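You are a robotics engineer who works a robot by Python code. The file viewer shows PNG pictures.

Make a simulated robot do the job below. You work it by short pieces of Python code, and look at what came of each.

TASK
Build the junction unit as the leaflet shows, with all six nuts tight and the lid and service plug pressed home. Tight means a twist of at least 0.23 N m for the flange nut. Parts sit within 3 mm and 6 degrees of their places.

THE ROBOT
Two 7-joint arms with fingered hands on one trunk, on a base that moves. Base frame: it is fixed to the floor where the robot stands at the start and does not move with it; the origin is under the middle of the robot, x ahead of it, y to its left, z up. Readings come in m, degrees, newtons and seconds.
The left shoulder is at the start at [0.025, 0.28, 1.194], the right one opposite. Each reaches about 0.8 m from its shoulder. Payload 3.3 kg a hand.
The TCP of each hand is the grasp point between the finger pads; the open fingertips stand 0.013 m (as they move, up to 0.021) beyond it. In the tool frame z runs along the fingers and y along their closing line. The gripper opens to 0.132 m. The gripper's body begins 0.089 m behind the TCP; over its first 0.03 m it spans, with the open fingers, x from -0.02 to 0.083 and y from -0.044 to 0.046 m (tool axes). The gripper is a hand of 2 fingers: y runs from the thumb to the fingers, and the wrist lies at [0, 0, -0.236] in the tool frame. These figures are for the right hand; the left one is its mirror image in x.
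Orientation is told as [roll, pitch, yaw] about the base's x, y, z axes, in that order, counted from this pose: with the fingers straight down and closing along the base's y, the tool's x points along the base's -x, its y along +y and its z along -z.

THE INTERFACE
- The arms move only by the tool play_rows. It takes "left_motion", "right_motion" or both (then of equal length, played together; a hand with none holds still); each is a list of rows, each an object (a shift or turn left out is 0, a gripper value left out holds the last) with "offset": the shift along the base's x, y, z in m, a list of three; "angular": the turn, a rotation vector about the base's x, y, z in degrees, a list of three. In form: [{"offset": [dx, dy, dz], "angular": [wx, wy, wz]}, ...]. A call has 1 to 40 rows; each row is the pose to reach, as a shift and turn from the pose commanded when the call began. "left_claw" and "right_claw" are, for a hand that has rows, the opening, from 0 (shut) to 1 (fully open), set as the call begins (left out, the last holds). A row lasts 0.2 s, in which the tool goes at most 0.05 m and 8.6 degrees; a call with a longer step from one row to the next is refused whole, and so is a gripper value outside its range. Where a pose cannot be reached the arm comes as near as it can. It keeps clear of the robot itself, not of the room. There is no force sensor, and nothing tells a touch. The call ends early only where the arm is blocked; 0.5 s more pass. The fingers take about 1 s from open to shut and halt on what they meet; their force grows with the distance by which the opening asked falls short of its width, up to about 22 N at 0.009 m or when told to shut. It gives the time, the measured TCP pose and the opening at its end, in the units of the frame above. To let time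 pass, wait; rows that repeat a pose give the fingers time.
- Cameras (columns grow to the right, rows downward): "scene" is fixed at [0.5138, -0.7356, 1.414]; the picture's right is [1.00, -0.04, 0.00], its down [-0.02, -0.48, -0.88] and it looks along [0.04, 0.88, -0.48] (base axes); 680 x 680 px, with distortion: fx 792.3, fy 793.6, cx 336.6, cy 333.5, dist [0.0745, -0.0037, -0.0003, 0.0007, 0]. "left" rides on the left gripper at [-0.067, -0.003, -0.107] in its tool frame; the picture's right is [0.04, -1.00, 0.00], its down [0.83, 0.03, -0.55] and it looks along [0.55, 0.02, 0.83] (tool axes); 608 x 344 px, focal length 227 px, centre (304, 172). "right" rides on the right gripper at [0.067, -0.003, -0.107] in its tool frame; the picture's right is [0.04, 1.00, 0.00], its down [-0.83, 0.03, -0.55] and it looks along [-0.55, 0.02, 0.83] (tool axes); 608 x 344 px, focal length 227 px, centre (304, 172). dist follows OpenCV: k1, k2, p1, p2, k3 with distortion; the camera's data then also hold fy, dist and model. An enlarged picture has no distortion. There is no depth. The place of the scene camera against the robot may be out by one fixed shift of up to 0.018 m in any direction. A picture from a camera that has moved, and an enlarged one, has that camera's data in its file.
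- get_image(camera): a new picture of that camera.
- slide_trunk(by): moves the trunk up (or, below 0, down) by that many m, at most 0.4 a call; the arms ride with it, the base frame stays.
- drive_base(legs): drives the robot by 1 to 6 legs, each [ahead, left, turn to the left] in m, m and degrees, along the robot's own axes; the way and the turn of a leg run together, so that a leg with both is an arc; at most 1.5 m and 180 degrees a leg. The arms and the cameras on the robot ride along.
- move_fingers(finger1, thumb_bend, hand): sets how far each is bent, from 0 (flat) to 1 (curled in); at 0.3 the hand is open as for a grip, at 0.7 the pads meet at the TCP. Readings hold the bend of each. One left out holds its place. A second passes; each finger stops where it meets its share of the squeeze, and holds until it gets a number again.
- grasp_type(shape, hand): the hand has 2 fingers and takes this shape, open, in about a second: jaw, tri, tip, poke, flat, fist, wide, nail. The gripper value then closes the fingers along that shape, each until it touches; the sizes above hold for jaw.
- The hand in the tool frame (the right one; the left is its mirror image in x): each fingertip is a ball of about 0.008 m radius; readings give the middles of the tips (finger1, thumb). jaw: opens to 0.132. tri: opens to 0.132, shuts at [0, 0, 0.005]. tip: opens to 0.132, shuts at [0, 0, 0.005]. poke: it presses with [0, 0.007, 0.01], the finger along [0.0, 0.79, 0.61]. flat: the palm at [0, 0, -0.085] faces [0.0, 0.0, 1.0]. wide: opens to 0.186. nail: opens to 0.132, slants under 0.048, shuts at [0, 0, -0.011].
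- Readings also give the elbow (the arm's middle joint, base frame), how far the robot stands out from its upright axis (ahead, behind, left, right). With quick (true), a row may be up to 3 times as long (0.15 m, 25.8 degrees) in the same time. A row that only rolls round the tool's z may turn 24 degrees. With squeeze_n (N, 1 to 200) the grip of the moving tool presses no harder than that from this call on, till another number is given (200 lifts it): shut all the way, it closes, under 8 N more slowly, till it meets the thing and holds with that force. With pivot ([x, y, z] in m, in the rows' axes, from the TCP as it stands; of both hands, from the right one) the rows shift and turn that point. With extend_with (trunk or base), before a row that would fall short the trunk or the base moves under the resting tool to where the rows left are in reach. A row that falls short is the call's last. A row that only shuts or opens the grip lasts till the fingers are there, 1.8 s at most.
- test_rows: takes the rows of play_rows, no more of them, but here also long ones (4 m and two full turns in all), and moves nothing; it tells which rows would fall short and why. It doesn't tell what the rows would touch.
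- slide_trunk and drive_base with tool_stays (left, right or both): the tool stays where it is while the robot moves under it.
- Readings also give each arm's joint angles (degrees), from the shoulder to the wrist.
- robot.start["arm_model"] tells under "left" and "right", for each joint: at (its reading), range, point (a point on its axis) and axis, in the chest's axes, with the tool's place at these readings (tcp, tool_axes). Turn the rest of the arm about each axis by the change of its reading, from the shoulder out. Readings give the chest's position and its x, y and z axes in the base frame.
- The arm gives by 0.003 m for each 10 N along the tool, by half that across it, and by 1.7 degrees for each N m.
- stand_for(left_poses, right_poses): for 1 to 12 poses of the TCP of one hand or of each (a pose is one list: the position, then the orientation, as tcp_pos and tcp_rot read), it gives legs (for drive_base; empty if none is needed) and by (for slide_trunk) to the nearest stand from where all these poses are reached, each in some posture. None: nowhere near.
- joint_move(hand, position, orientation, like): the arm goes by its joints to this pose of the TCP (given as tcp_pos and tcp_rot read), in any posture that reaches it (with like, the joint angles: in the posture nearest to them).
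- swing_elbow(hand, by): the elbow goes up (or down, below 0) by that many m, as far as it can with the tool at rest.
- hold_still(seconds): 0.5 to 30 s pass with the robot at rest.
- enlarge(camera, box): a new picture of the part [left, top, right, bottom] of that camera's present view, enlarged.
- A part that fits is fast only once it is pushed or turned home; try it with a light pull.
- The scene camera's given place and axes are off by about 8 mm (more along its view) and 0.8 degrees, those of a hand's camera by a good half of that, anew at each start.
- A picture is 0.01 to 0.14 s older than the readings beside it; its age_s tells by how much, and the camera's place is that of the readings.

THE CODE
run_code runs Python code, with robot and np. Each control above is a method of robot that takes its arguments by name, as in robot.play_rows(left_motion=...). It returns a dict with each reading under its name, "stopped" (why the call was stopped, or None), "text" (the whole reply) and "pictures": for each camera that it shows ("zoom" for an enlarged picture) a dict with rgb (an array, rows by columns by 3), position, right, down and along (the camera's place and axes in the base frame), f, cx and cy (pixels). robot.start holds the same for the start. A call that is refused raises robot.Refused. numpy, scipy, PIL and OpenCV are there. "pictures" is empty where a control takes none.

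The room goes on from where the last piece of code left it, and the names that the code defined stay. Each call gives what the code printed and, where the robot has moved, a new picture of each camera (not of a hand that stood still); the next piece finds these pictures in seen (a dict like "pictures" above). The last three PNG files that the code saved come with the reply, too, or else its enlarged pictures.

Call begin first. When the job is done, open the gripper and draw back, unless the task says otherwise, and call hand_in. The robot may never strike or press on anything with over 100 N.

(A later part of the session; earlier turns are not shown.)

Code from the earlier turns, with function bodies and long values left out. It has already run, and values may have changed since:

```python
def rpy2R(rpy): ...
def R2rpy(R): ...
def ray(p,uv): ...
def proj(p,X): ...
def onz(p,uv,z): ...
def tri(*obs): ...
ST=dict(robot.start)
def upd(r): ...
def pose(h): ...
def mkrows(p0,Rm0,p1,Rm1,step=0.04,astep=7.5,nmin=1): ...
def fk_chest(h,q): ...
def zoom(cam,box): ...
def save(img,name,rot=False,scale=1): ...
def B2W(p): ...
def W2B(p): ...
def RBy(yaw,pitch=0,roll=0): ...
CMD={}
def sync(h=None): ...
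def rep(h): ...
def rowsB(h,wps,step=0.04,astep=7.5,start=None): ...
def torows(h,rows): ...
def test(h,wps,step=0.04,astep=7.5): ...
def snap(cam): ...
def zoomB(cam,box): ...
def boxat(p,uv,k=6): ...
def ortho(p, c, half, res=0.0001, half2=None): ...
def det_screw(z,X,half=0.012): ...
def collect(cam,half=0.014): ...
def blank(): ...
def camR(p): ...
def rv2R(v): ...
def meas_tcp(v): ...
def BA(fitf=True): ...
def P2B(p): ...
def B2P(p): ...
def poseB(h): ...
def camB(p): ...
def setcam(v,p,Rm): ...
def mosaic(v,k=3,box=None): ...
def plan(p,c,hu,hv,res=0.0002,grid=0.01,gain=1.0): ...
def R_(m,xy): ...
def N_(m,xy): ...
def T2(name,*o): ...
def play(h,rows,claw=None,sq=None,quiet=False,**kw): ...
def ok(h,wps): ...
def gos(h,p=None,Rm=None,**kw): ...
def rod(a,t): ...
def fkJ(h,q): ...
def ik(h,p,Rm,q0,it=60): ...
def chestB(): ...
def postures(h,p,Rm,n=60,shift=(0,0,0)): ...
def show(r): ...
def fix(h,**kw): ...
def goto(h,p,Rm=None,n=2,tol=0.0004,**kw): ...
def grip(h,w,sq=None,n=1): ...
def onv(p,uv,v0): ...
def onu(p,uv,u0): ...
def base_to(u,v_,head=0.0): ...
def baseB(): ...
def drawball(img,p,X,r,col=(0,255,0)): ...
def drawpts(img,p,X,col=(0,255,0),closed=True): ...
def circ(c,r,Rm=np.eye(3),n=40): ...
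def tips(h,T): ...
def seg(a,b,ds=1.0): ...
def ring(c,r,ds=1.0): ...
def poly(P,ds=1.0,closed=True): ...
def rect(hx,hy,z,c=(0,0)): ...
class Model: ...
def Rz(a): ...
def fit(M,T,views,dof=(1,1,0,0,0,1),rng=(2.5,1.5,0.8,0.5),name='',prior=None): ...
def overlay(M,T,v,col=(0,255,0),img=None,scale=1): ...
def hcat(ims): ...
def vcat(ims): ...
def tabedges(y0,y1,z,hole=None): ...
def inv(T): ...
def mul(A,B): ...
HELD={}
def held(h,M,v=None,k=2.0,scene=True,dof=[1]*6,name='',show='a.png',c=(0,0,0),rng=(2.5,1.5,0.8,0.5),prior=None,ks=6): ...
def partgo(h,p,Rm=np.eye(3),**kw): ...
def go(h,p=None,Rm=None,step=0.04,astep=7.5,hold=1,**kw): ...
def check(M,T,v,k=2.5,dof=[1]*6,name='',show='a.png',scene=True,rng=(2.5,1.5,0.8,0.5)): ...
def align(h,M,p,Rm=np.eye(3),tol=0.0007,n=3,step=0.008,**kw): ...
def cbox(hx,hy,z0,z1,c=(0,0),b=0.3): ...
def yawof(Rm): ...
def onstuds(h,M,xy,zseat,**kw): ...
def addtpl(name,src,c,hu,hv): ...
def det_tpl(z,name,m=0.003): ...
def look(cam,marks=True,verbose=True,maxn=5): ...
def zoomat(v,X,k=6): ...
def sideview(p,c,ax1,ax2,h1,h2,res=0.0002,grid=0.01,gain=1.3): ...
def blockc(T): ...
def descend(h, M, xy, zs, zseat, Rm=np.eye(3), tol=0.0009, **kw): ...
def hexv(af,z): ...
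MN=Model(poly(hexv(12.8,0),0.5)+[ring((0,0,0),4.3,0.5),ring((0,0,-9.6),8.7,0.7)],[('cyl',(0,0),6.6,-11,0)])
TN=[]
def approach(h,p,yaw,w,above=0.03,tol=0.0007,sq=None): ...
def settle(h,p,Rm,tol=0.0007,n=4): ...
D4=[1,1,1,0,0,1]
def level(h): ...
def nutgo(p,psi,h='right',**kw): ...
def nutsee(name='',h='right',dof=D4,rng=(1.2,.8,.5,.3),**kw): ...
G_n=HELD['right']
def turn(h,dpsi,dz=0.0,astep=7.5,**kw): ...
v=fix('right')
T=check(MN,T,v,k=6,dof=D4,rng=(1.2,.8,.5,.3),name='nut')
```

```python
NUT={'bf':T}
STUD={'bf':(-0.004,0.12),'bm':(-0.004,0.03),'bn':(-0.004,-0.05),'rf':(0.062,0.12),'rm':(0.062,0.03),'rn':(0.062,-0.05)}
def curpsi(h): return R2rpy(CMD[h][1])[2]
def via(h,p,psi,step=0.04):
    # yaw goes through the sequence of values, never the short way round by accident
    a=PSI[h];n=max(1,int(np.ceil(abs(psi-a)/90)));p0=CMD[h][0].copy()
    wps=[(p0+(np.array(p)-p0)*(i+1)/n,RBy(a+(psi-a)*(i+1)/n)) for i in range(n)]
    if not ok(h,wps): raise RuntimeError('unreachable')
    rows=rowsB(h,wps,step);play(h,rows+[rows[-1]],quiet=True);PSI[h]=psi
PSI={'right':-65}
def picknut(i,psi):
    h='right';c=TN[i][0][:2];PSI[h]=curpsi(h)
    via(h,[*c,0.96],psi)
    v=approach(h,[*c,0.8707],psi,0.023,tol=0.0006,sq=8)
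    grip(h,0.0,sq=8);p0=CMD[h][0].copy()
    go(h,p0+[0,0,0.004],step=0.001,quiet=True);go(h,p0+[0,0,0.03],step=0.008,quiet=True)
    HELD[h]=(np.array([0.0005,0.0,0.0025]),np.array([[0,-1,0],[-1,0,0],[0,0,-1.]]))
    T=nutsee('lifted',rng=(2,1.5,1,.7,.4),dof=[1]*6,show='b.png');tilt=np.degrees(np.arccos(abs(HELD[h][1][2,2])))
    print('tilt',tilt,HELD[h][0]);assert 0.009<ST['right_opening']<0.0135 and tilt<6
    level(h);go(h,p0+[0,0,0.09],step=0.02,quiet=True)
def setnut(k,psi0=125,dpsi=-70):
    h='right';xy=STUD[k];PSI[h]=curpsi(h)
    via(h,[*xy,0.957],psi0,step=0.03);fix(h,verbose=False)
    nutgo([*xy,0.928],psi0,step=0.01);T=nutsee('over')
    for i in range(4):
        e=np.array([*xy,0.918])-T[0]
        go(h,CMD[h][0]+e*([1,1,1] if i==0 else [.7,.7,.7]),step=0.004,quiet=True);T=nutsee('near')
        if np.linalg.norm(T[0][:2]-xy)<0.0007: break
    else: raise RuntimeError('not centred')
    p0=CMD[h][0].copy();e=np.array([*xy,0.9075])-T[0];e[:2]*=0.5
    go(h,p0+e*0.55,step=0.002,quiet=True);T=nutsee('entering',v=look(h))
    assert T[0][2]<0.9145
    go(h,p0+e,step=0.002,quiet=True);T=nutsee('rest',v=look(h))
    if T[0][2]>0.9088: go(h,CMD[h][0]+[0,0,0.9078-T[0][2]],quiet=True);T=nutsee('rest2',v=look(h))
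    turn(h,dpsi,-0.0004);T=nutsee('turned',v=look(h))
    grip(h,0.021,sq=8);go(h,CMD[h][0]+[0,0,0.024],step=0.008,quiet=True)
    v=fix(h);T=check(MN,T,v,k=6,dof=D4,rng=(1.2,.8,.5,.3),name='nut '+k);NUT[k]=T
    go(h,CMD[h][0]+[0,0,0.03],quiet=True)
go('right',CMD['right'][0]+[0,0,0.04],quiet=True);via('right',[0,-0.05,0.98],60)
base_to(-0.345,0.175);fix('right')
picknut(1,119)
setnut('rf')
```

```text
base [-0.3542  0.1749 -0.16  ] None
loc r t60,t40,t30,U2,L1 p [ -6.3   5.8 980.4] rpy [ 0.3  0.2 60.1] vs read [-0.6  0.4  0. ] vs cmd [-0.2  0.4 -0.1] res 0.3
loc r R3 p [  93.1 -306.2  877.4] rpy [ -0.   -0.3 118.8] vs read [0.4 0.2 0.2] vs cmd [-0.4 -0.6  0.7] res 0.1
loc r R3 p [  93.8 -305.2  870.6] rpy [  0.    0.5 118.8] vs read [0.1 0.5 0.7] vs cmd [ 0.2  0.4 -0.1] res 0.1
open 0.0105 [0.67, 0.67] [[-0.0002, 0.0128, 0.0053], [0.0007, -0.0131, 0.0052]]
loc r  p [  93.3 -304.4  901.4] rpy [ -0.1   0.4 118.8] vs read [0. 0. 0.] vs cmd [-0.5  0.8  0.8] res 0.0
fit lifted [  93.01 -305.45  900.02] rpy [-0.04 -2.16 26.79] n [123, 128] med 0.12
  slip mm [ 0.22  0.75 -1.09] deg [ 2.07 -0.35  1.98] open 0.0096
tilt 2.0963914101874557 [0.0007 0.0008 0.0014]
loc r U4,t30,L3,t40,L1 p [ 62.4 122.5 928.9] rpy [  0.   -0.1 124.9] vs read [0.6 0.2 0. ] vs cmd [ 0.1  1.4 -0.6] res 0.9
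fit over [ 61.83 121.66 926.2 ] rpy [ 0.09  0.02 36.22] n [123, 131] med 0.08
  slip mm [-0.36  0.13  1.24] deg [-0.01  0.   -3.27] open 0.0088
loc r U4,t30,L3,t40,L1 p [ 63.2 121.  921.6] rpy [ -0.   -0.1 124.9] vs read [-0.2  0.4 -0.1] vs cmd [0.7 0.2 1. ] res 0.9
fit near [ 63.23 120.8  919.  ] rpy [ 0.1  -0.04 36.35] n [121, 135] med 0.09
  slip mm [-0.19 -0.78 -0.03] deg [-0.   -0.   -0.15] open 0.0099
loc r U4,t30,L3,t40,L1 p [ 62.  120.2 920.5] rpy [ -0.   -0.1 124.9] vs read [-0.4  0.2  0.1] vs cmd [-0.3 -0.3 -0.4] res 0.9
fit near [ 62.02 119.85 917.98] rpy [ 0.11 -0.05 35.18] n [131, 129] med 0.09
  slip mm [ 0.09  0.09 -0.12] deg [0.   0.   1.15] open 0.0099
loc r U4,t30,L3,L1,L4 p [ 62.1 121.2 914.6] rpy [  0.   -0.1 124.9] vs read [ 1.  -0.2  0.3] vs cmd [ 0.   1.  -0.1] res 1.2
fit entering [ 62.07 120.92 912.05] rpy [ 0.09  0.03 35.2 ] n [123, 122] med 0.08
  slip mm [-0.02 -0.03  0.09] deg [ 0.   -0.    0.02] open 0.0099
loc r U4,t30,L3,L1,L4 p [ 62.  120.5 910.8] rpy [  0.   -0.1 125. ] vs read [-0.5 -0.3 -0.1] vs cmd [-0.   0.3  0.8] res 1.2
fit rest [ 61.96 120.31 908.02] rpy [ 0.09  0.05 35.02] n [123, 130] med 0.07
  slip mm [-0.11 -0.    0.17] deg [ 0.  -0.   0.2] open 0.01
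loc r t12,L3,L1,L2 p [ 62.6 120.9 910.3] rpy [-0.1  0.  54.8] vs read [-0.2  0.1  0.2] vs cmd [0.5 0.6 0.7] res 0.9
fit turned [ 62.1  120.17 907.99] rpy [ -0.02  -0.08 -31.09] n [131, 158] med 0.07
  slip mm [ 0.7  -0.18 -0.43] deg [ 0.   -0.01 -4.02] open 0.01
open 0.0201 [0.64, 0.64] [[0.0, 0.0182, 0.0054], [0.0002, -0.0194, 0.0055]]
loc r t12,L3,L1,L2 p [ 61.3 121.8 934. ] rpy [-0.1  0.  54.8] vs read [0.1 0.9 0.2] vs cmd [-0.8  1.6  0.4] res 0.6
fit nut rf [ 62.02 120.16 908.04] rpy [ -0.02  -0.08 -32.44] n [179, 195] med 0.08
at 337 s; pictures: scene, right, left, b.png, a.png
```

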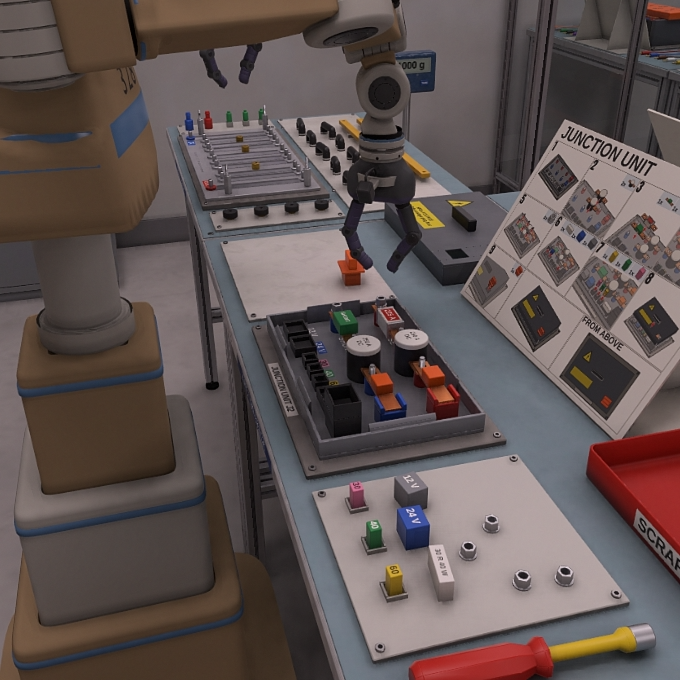

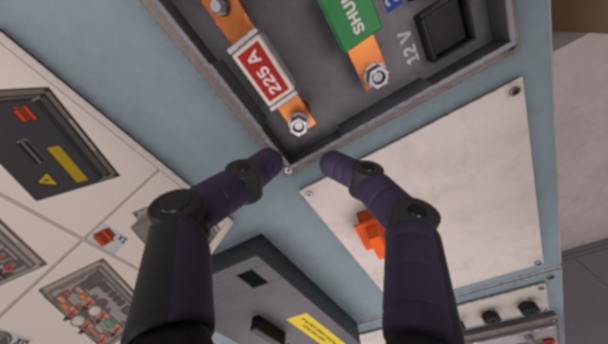

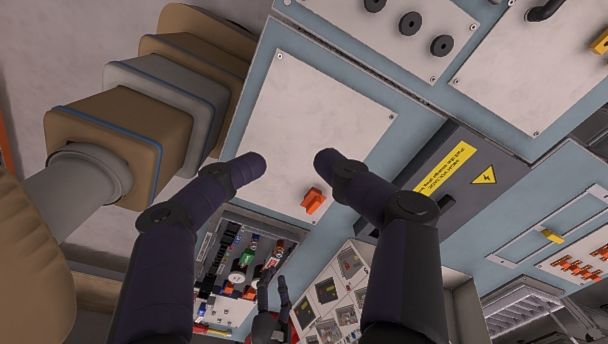

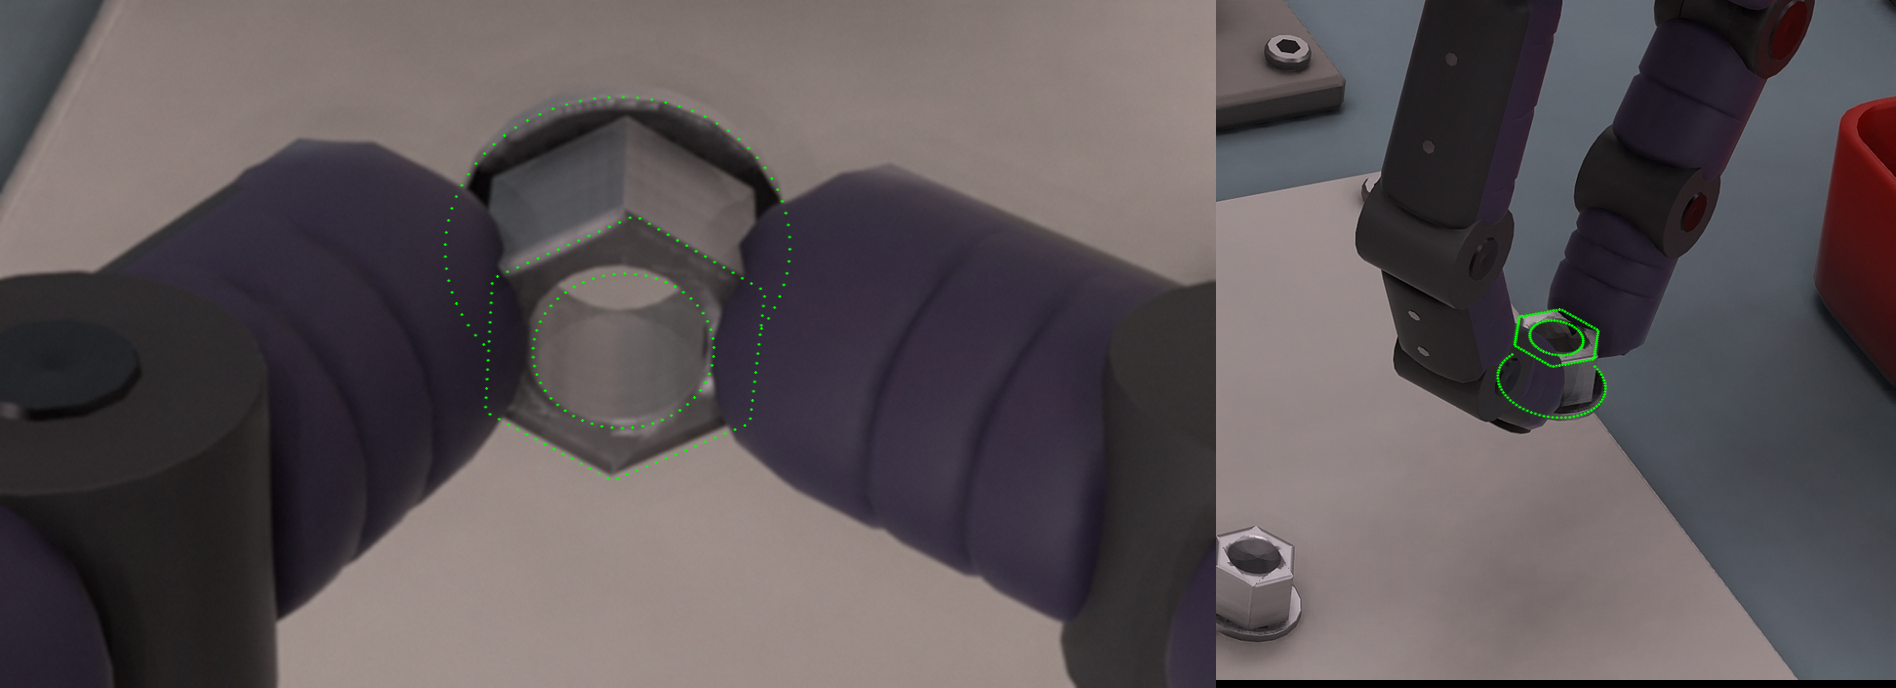

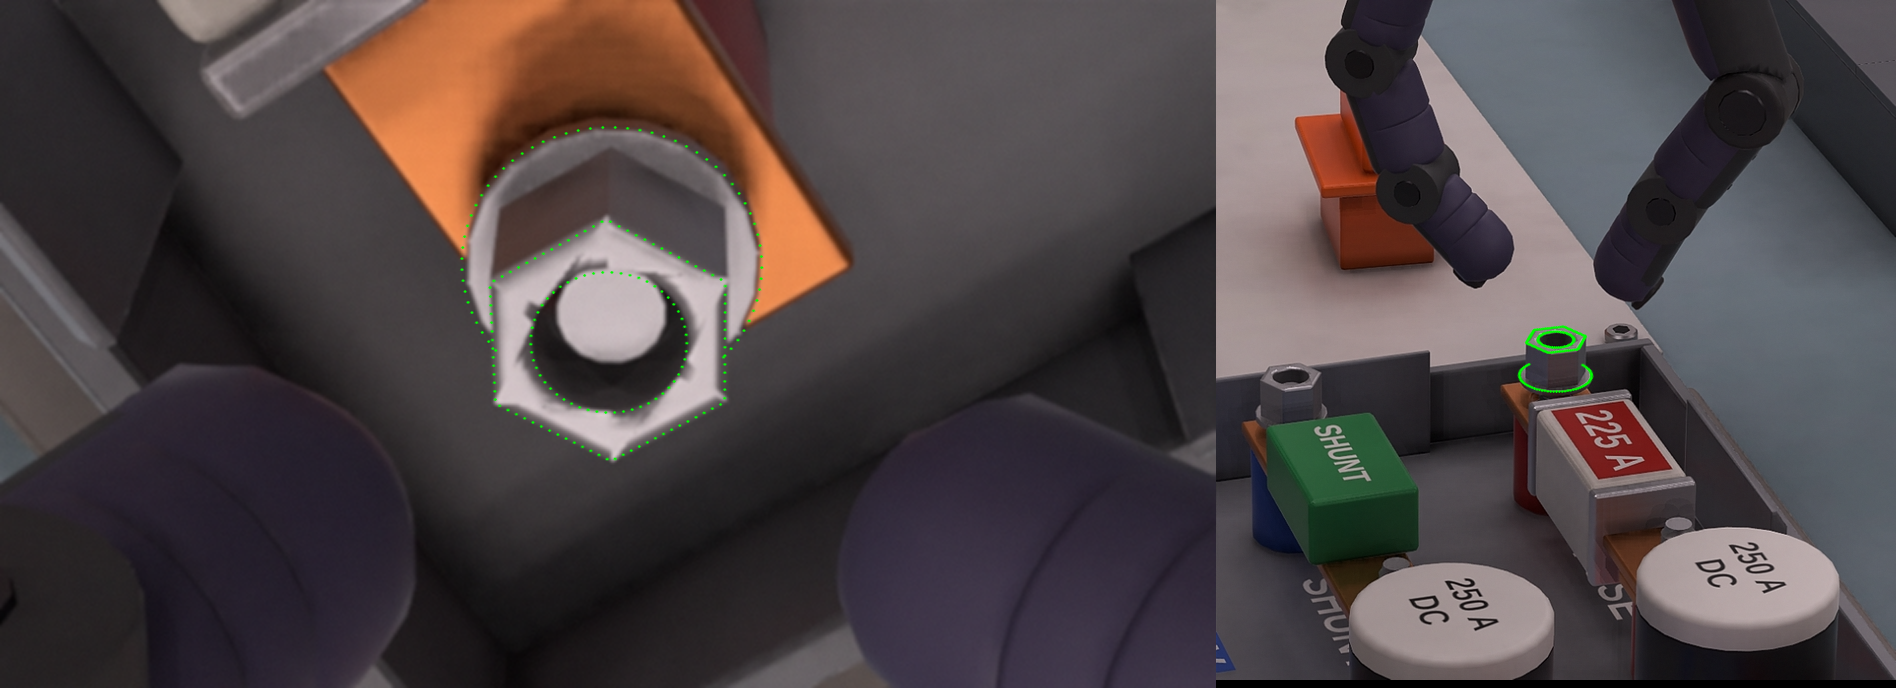

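```python
import inspect
def picknut(i,psi):
    h='right';c=TN[i][0][:2];PSI[h]=curpsi(h)
    via(h,[*c,0.96],psi)
    v=approach(h,[*c,0.8707],psi,0.023,tol=0.0006,sq=8)
    grip(h,0.0,sq=8);p0=CMD[h][0].copy()
    go(h,p0+[0,0,0.004],step=0.001,quiet=True);go(h,p0+[0,0,0.03],step=0.008,quiet=True)
    HELD[h]=(np.array([0.0005,0.0,0.0025]),np.array([[0,-1,0],[-1,0,0],[0,0,-1.]]))
    T=nutsee('lifted',rng=(2,1.5,1,.7,.4),dof=[1]*6,show='b.png');tilt=np.degrees(np.arccos(abs(HELD[h][1][2,2])))
    print('tilt',tilt,HELD[h][0]);assert 0.008<ST['right_opening']<0.0135 and tilt<6
    level(h);go(h,p0+[0,0,0.09],step=0.02,quiet=True)
picknut(2,123)
setnut('rm',122,-66)
```

```text
open 0.0223 [0.63, 0.63] [[0.0005, 0.0189, 0.0046], [-0.0003, -0.0194, 0.0059]]
loc r R3,U3,U1 p [  40.3 -307.9  875.5] rpy [ -0.    0.2 123.2] vs read [-0.1  0.4  0.1] vs cmd [-0.4 -0.1 -1.2] res 0.4
loc r R3,U3,U1 p [  40.  -307.   870.6] rpy [ -0.3  -0.2 122.7] vs read [ 0.2 -0.4 -0.6] vs cmd [-0.7  0.8 -0.1] res 0.5
loc r R3,U3,U1 p [  39.5 -308.3  870.3] rpy [ -0.3  -0.2 122.7] vs read [ 0.7 -0.3 -0.6] vs cmd [-1.  -0.8 -0.4] res 0.6
loc r R3,U3,U1 p [  39.7 -307.9  870.4] rpy [ -0.3  -0.2 122.7] vs read [ 0.6 -0.4 -0.5] vs cmd [-0.6  0.  -0.1] res 0.4
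loc r R3,U3,U1 p [  40.9 -308.3  870.3] rpy [ -0.3  -0.2 122.8] vs read [-0.1  0.3 -0.2] vs cmd [ 0.5 -0.4 -0.3] res 0.3
open 0.0109 [0.66, 0.68] [[0.0004, 0.0155, 0.0058], [-0.0001, -0.0122, 0.0048]]
loc r R3,U3,R1,U1 p [  41.6 -308.2  900.3] rpy [ -0.4  -0.2 122.8] vs read [-0.5 -0.1  0.3] vs cmd [ 0.7  0.  -0. ] res 0.3
fit lifted [  40.   -308.3   898.16] rpy [ 1.51 -1.45 33.51] n [132, 124] med 0.07
  slip mm [-1.31  1.37 -0.37] deg [ 1.01 -1.34 -0.77] open 0.011
tilt 1.6786317026765822 [-0.0008  0.0014  0.0021]
loc r L1 p [ 63.6  30.5 929.4] rpy [  0.1   0.1 122.2] vs read [-0.5 -0.4  0.1] vs cmd [-0.   0.5 -0.7] res 0.2
fit over [ 62.19  30.5  927.33] rpy [-0.1   0.08 31.85] n [130, 115] med 0.08
  slip mm [ 0.09 -0.2  -0.05] deg [-0.   -0.    1.11] open 0.0109
loc r L1 p [ 63.6  30.6 920.5] rpy [  0.1   0.2 122.2] vs read [0.  0.1 0.1] vs cmd [0.2 0.6 0.5] res 0.0
fit near [ 61.94  30.85 917.98] rpy [-0.17  0.07 34.26] n [120, 130] med 0.08
  slip mm [-0.34  0.1   0.48] deg [ 0.01  0.   -2.45] open 0.0109
loc r L1 p [ 63.5  30.2 920.2] rpy [  0.1   0.2 122.2] vs read [0.1 0.1 0.1] vs cmd [-0.1  0.2 -0.3] res 0.1
fit near [ 61.8   30.47 917.58] rpy [-0.17  0.06 34.84] n [119, 130] med 0.09
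  slip mm [-0.07  0.03  0.09] deg [ 0.    0.   -0.52] open 0.0109
loc r L1 p [ 63.5  30.  915.5] rpy [  0.    0.2 122.2] vs read [0.2 0.2 0.1] vs cmd [-0.1 -0.1  0.9] res 0.1
fit entering [ 61.84  30.49 912.5 ] rpy [-0.23  0.03 32.27] n [128, 107] med 0.08
  slip mm [-0.16 -0.16  0.39] deg [-0.01 -0.    2.55] open 0.0109
loc r L1 p [ 63.9  30.6 910.1] rpy [  0.1   0.2 122.3] vs read [-0.5  0.1  1. ] vs cmd [ 0.3  0.7 -0. ] res 0.2
fit rest [ 62.24  30.28 907.84] rpy [-0.16  0.1  32.32] n [125, 111] med 0.09
  slip mm [ 0.7   0.46 -0.76] deg [-0.   -0.    0.01] open 0.0109
loc r t30,t24,t12,L3,L1 p [ 63.1  29.5 910.7] rpy [-0.   0.5 56. ] vs read [ 0.7 -0.  -0.1] vs cmd [-0.5 -0.5  0.9] res 0.3
fit turned [ 62.12  30.12 907.97] rpy [ -0.48  -0.02 -30.1 ] n [129, 130] med 0.07
  slip mm [ 0.62 -0.46  0.45] deg [ 0.03 -0.   -3.88] open 0.0108
open 0.0214 [0.64, 0.64] [[0.0004, 0.0186, 0.005], [0.0006, -0.0193, 0.0047]]
loc r t30,t24,t12,U4,L3 p [ 64.6  30.9 934.7] rpy [-0.   0.3 56.1] vs read [ 0.6 -0.6 -0.8] vs cmd [1.  0.9 1. ] res 1.9
fit nut rm [ 62.07  30.2  907.89] rpy [ -0.48  -0.02 -31.72] n [182, 158] med 0.08
at 368 s; pictures: scene, right, b.png, a.png
```

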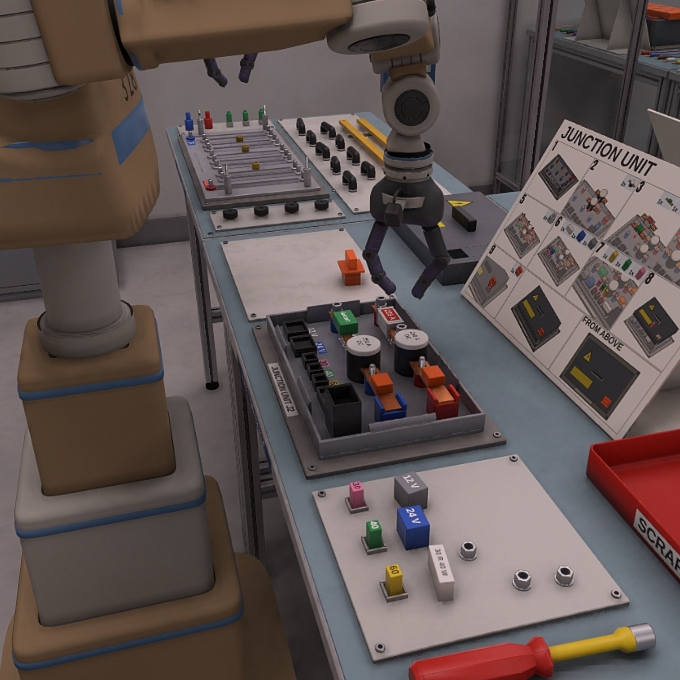

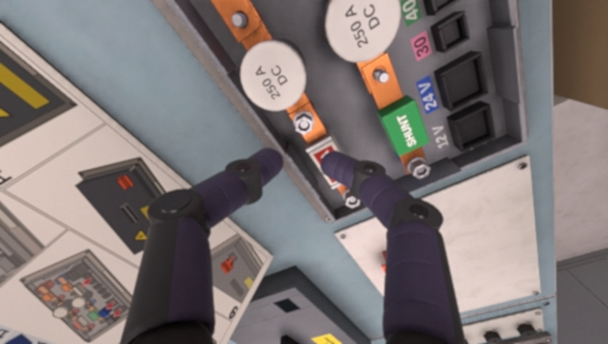

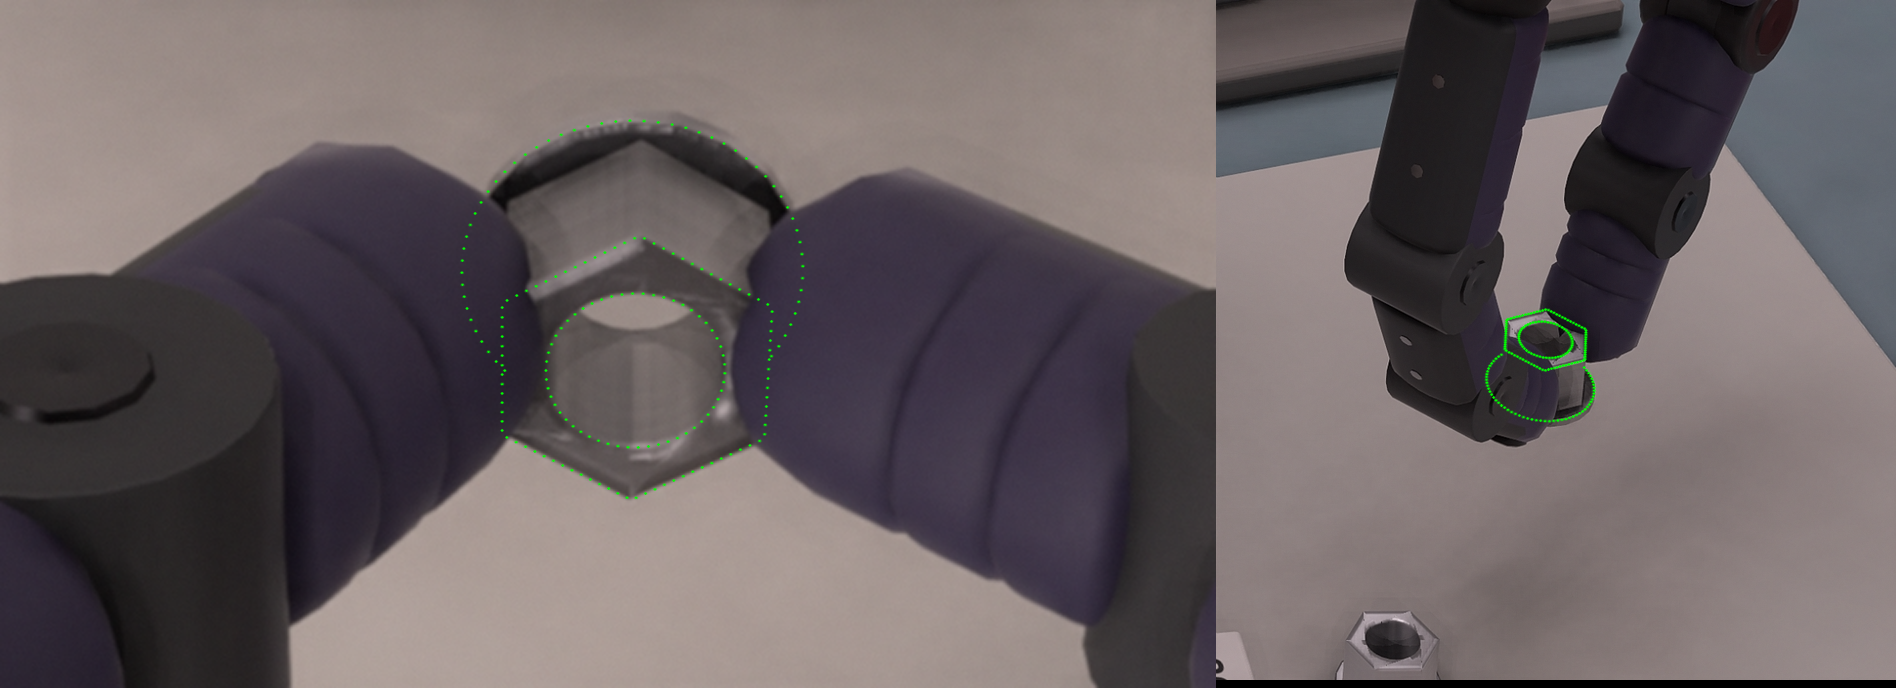

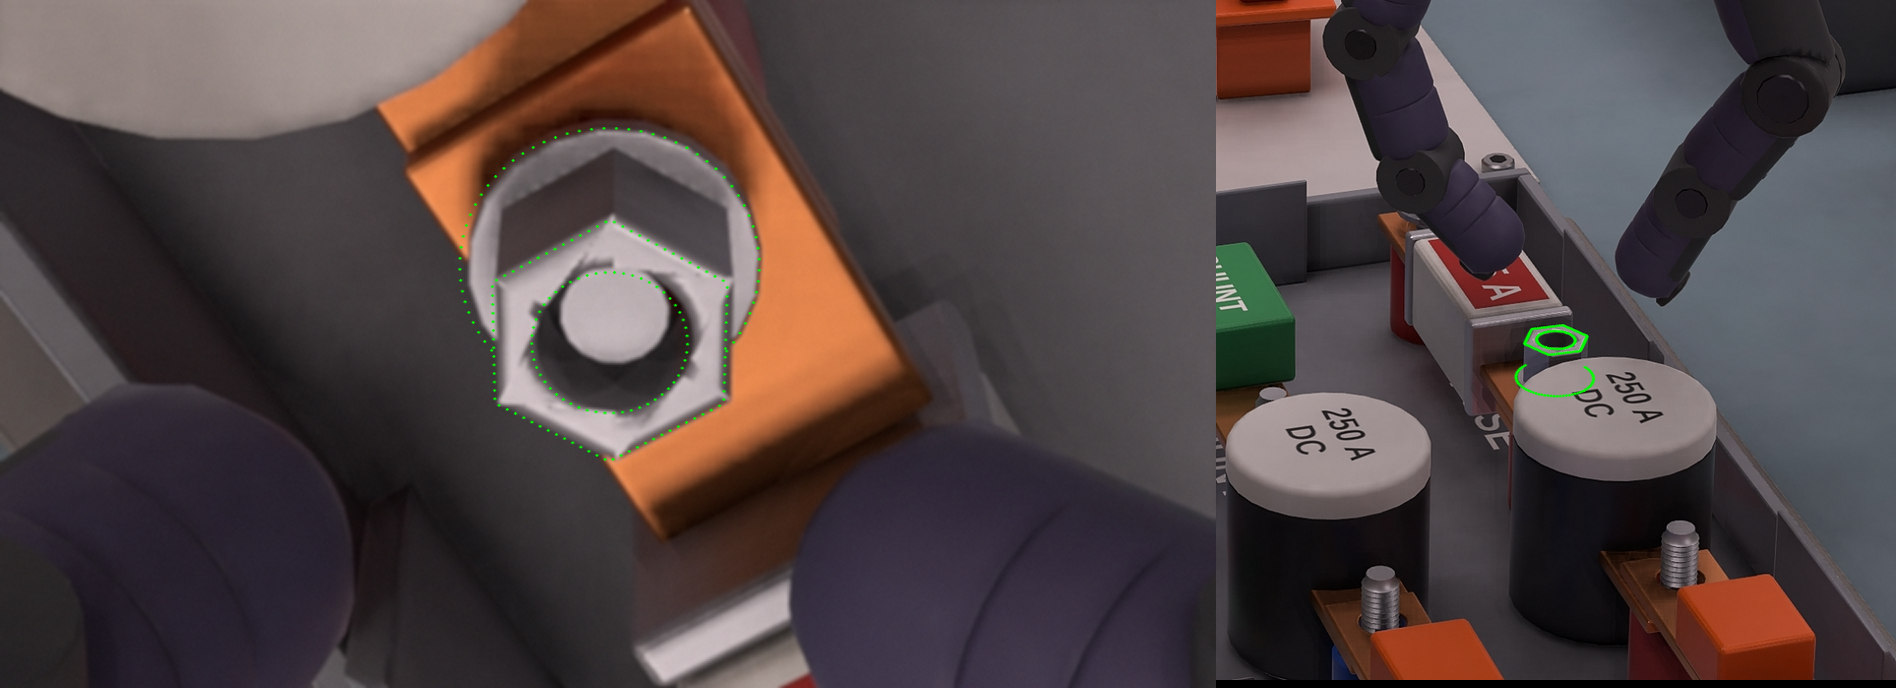

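```python
picknut(3,165)
setnut('bm',122,-66)
```

```text
loc r  p [   3.9 -335.6  878.6] rpy [ -0.1   0.3 165.3] vs read [0. 0. 0.] vs cmd [ 0.3 -0.   1.9] res 0.0
loc r  p [   4.4 -335.4  870.9] rpy [  0.1  -0.2 164.8] vs read [0. 0. 0.] vs cmd [0.8 0.2 0.2] res 0.0
loc r  p [   3.5 -335.   871.2] rpy [  0.1  -0.2 164.9] vs read [0. 0. 0.] vs cmd [-0.3  0.5  0.4] res 0.0
open 0.0109 [0.67, 0.67] [[-0.0006, 0.013, 0.0053], [0.0, -0.0128, 0.0043]]
loc r  p [   3.9 -335.8  899.1] rpy [  0.1  -0.1 164.9] vs read [0. 0. 0.] vs cmd [ 0.4 -0.7 -2.2] res 0.0
fit lifted [   4.18 -336.32  896.95] rpy [ 3.11 -0.41 74.49] n [126, 62] med 0.06
  slip mm [-0.05  0.45 -0.39] deg [ 0.48 -3.05  0.43] open 0.0113
tilt 3.0889143551195466 [0.0005 0.0005 0.0021]
loc r t30R,t12,U4,L3,L1 p [ -3.   30.1 929.6] rpy [  0.2  -0.  121.7] vs read [-0.   0.5 -0.8] vs cmd [ 0.8 -0.5 -0.5] res 1.6
fit over [ -3.3   29.4  927.61] rpy [ 0.02  0.17 31.82] n [121, 126] med 0.09
  slip mm [-0.    0.11 -0.1 ] deg [-0.    0.   -0.58] open 0.0113
loc r U4,L3,L1 p [ -2.7  32.1 919.9] rpy [  0.2  -0.  121.6] vs read [-0.3  0.4 -0.6] vs cmd [ 1.1  1.4 -0.2] res 2.8
fit near [ -2.92  30.89 918.09] rpy [ 0.    0.16 29.03] n [118, 130] med 0.10
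  slip mm [ 0.42  0.28 -0.24] deg [ 0.   -0.01  2.76] open 0.0113
loc r L3,L1 p [ -3.9  31.1 920.2] rpy [  0.1   0.  121.6] vs read [-0.2 -0.6  0.1] vs cmd [-0.5 -0.4  0.4] res 0.2
fit near [ -4.3   30.04 918.33] rpy [-0.    0.09 31.34] n [108, 113] med 0.06
  slip mm [-0.18  0.05  0.11] deg [ 0.    0.   -2.31] open 0.0113
loc r L3,L1 p [ -3.1  30.4 915.1] rpy [  0.2   0.  121.7] vs read [-0.6 -0.1 -0.1] vs cmd [ 0.7 -0.6  0.8] res 0.3
fit entering [ -3.44  29.39 913.07] rpy [ 0.    0.15 36.18] n [123, 109] med 0.09
  slip mm [ 0.03 -0.06  0.13] deg [ 0.    0.01 -4.77] open 0.0111
loc r L3,L1 p [ -3.5  31.  910.4] rpy [  0.2   0.  121.7] vs read [-0.1  0.5 -0.3] vs cmd [ 0.2 -0.1  1. ] res 0.3
fit rest [ -4.17  29.95 908.25] rpy [-0.    0.21 31.57] n [110, 109] med 0.09
  slip mm [-0.18  0.27  0.12] deg [-0.   -0.02  4.57] open 0.0108
loc r t60,t40,t30,L1,L3 p [ -2.9  30.4 909.9] rpy [ 0.2  0.3 55.6] vs read [ 0.1  0.3 -0.6] vs cmd [ 0.8 -0.7  0.9] res 0.6
fit turned [ -3.9   30.33 907.87] rpy [ -0.32   0.22 -29.91] n [126, 133] med 0.07
  slip mm [ 0.04 -0.33 -0.14] deg [ 0.03  0.02 -4.57] open 0.0109
open 0.022 [0.64, 0.63] [[0.0001, 0.0183, 0.0057], [-0.0002, -0.0194, 0.0039]]
loc r t60,t40,t30,U2,L1 p [ -2.9  29.8 933.1] rpy [ 0.2  0.3 55.7] vs read [ 0.  -0.  -0.3] vs cmd [ 0.8 -1.3  0.2] res 0.5
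fit nut bm [ -3.93  30.38 907.81] rpy [ -0.32   0.22 -31.57] n [185, 163] med 0.06
at 395 s; pictures: scene, right, b.png, a.png
```

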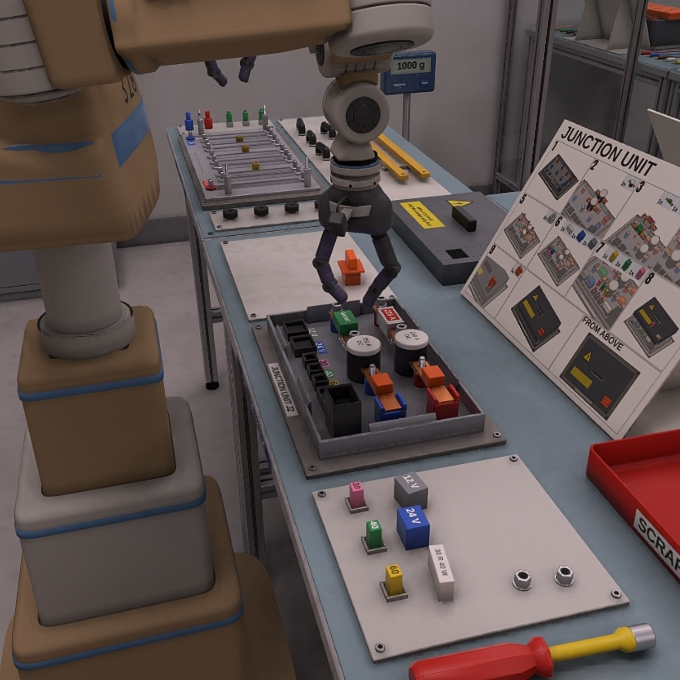

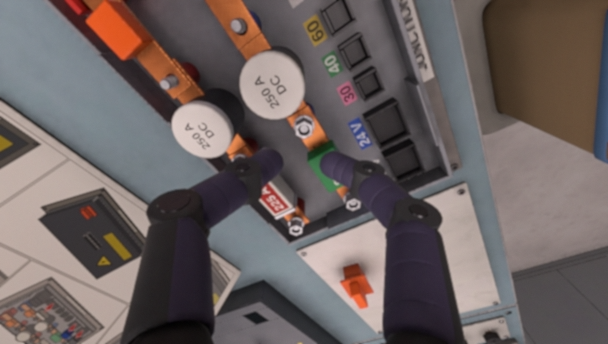

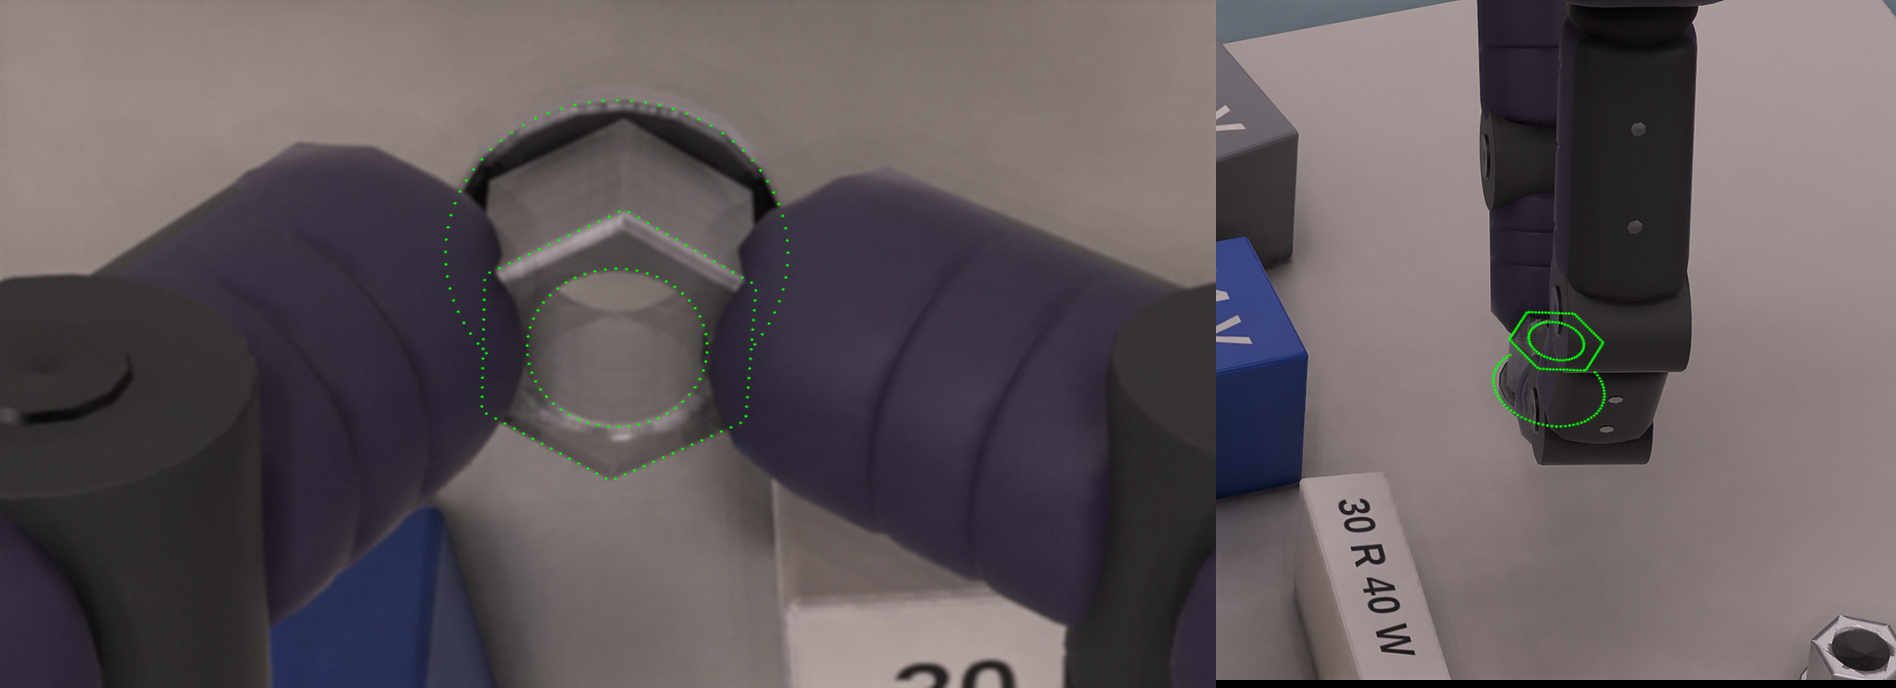

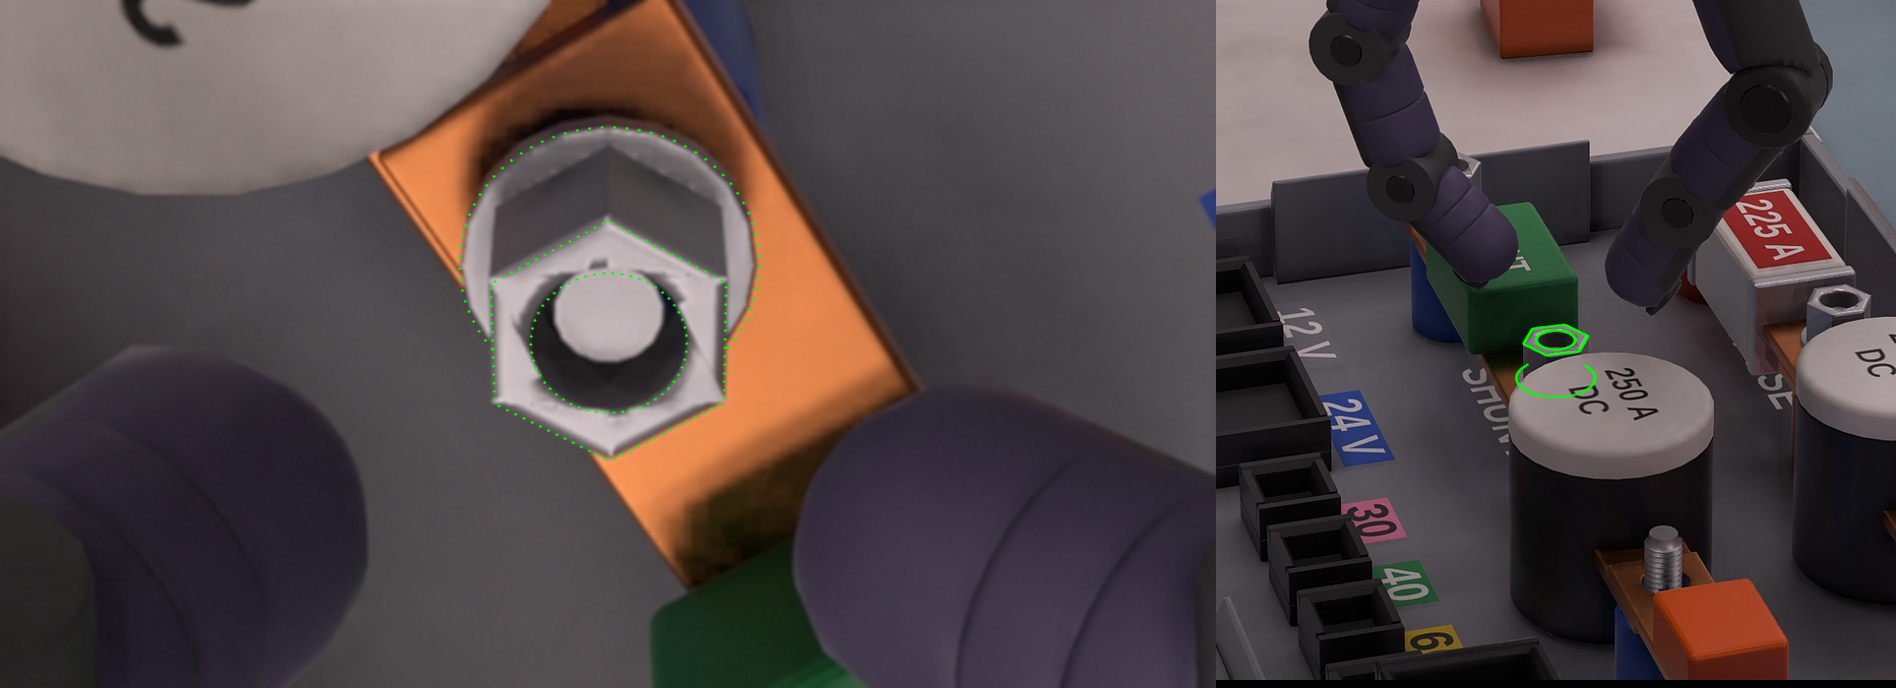

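```python
picknut(4,149.6)
setnut('rn',122,-66)
```

```text
loc r R3 p [  35.6 -383.2  876.7] rpy [ -0.1  -0.  149.5] vs read [-0.2 -0.4 -0.7] vs cmd [-0.7 -0.3 -0. ] res 0.1
loc r R3 p [  35.5 -382.7  870. ] rpy [  0.2   0.1 149.5] vs read [0.6 0.2 0.5] vs cmd [-0.8  0.1 -0.7] res 0.1
loc r R3 p [  36.8 -383.5  871.5] rpy [  0.2   0.1 149.5] vs read [-0.1  0.1  0.1] vs cmd [ 0.7 -0.6  1. ] res 0.0
loc r R3 p [  35.9 -383.3  871. ] rpy [  0.1   0.1 149.5] vs read [-0.4 -0.2 -0.4] vs cmd [-0.5 -0.3  0. ] res 0.1
open 0.012 [0.68, 0.66] [[-0.0002, 0.0126, 0.0051], [-0.0001, -0.0133, 0.0042]]
loc r R3,U3 p [  37.4 -382.   901.1] rpy [  0.2   0.1 149.6] vs read [-0.4  0.3 -0.4] vs cmd [1.5 1.3 0.1] res 0.6
fit lifted [  37.01 -381.71  897.45] rpy [ 1.71 -0.58 60.26] n [130, 37] med 0.06
  slip mm [-1.04 -0.05  1.15] deg [ 0.81 -1.83 -0.72] open 0.0119
tilt 1.999782317556763 [-0.0005 -0.0001  0.0036]
loc r U1,L1 p [ 61.6 -50.9 932.4] rpy [ -0.2   0.3 121.9] vs read [-0.4  0.1 -0. ] vs cmd [-0.7 -0.4  0.8] res 0.1
fit over [ 61.72 -50.64 929.25] rpy [-0.28 -0.16 32.08] n [122, 123] med 0.09
  slip mm [ 0.4  -0.21 -0.48] deg [-0.    0.    0.53] open 0.0118
loc r U1,L1 p [ 60.7 -51.  921.6] rpy [ -0.1   0.3 121.9] vs read [-0.4  0.1  0. ] vs cmd [-1.1 -0.7  0.4] res 0.1
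fit near [ 61.01 -51.08 919.05] rpy [-0.25 -0.15 32.59] n [124, 122] med 0.09
  slip mm [ 0.36  0.08 -0.61] deg [ 0.   -0.   -0.56] open 0.0118
loc r U1,L1 p [ 62.3 -49.9 921.3] rpy [ -0.2   0.3 121.9] vs read [ 0.5 -0.4  0.1] vs cmd [0.8 0.3 0.4] res 0.1
fit near [ 62.44 -49.68 918.06] rpy [-0.28 -0.15 32.32] n [119, 127] med 0.10
  slip mm [-0.34 -0.08  0.64] deg [-0.   0.   0.3] open 0.0117
loc r U1,L1 p [ 62.  -50.4 915. ] rpy [ -0.2   0.3 121.9] vs read [ 0.4 -0.1 -0.2] vs cmd [-0.1 -0.4 -0.5] res 0.2
fit entering [ 62.39 -50.13 911.52] rpy [-0.26 -0.17 32.96] n [126, 121] med 0.08
  slip mm [ 0.09 -0.17  0.25] deg [ 0.   -0.   -0.65] open 0.0105
loc r U1,L1 p [ 61.8 -50.2 911.3] rpy [ -0.2   0.3 121.9] vs read [-0.8 -0.5  0.4] vs cmd [-0.2 -0.2  0.6] res 0.2
fit rest [ 61.92 -50.23 908.2 ] rpy [-0.27 -0.17 34.02] n [122, 113] med 0.09
  slip mm [ 0.08  0.34 -0.39] deg [ 0.   -0.   -1.04] open 0.0104
loc r t60,t40,t24,L3,L1 p [ 62.8 -50.5 910.6] rpy [-0.2  0.3 55.8] vs read [ 0.8  0.2 -1. ] vs cmd [ 0.7 -0.5  0.3] res 0.5
fit turned [ 62.26 -49.81 907.77] rpy [ -0.3   -0.21 -30.55] n [130, 147] med 0.07
  slip mm [-0.37  0.94 -0.27] deg [ 0.01 -0.01 -1.5 ] open 0.0106
open 0.0213 [0.64, 0.63] [[-0.0002, 0.0178, 0.005], [-0.0008, -0.0194, 0.0038]]
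loc r U3,t60,t40,t24,L3 p [ 62.5 -52.  934. ] rpy [-0.3  0.3 55.9] vs read [ 0.1  1.  -0.3] vs cmd [ 0.5 -2.  -0.3] res 1.0
fit nut rn [ 62.14 -49.63 907.82] rpy [ -0.3   -0.21 -31.6 ] n [188, 195] med 0.07
at 422 s; pictures: scene, right, b.png, a.png
```

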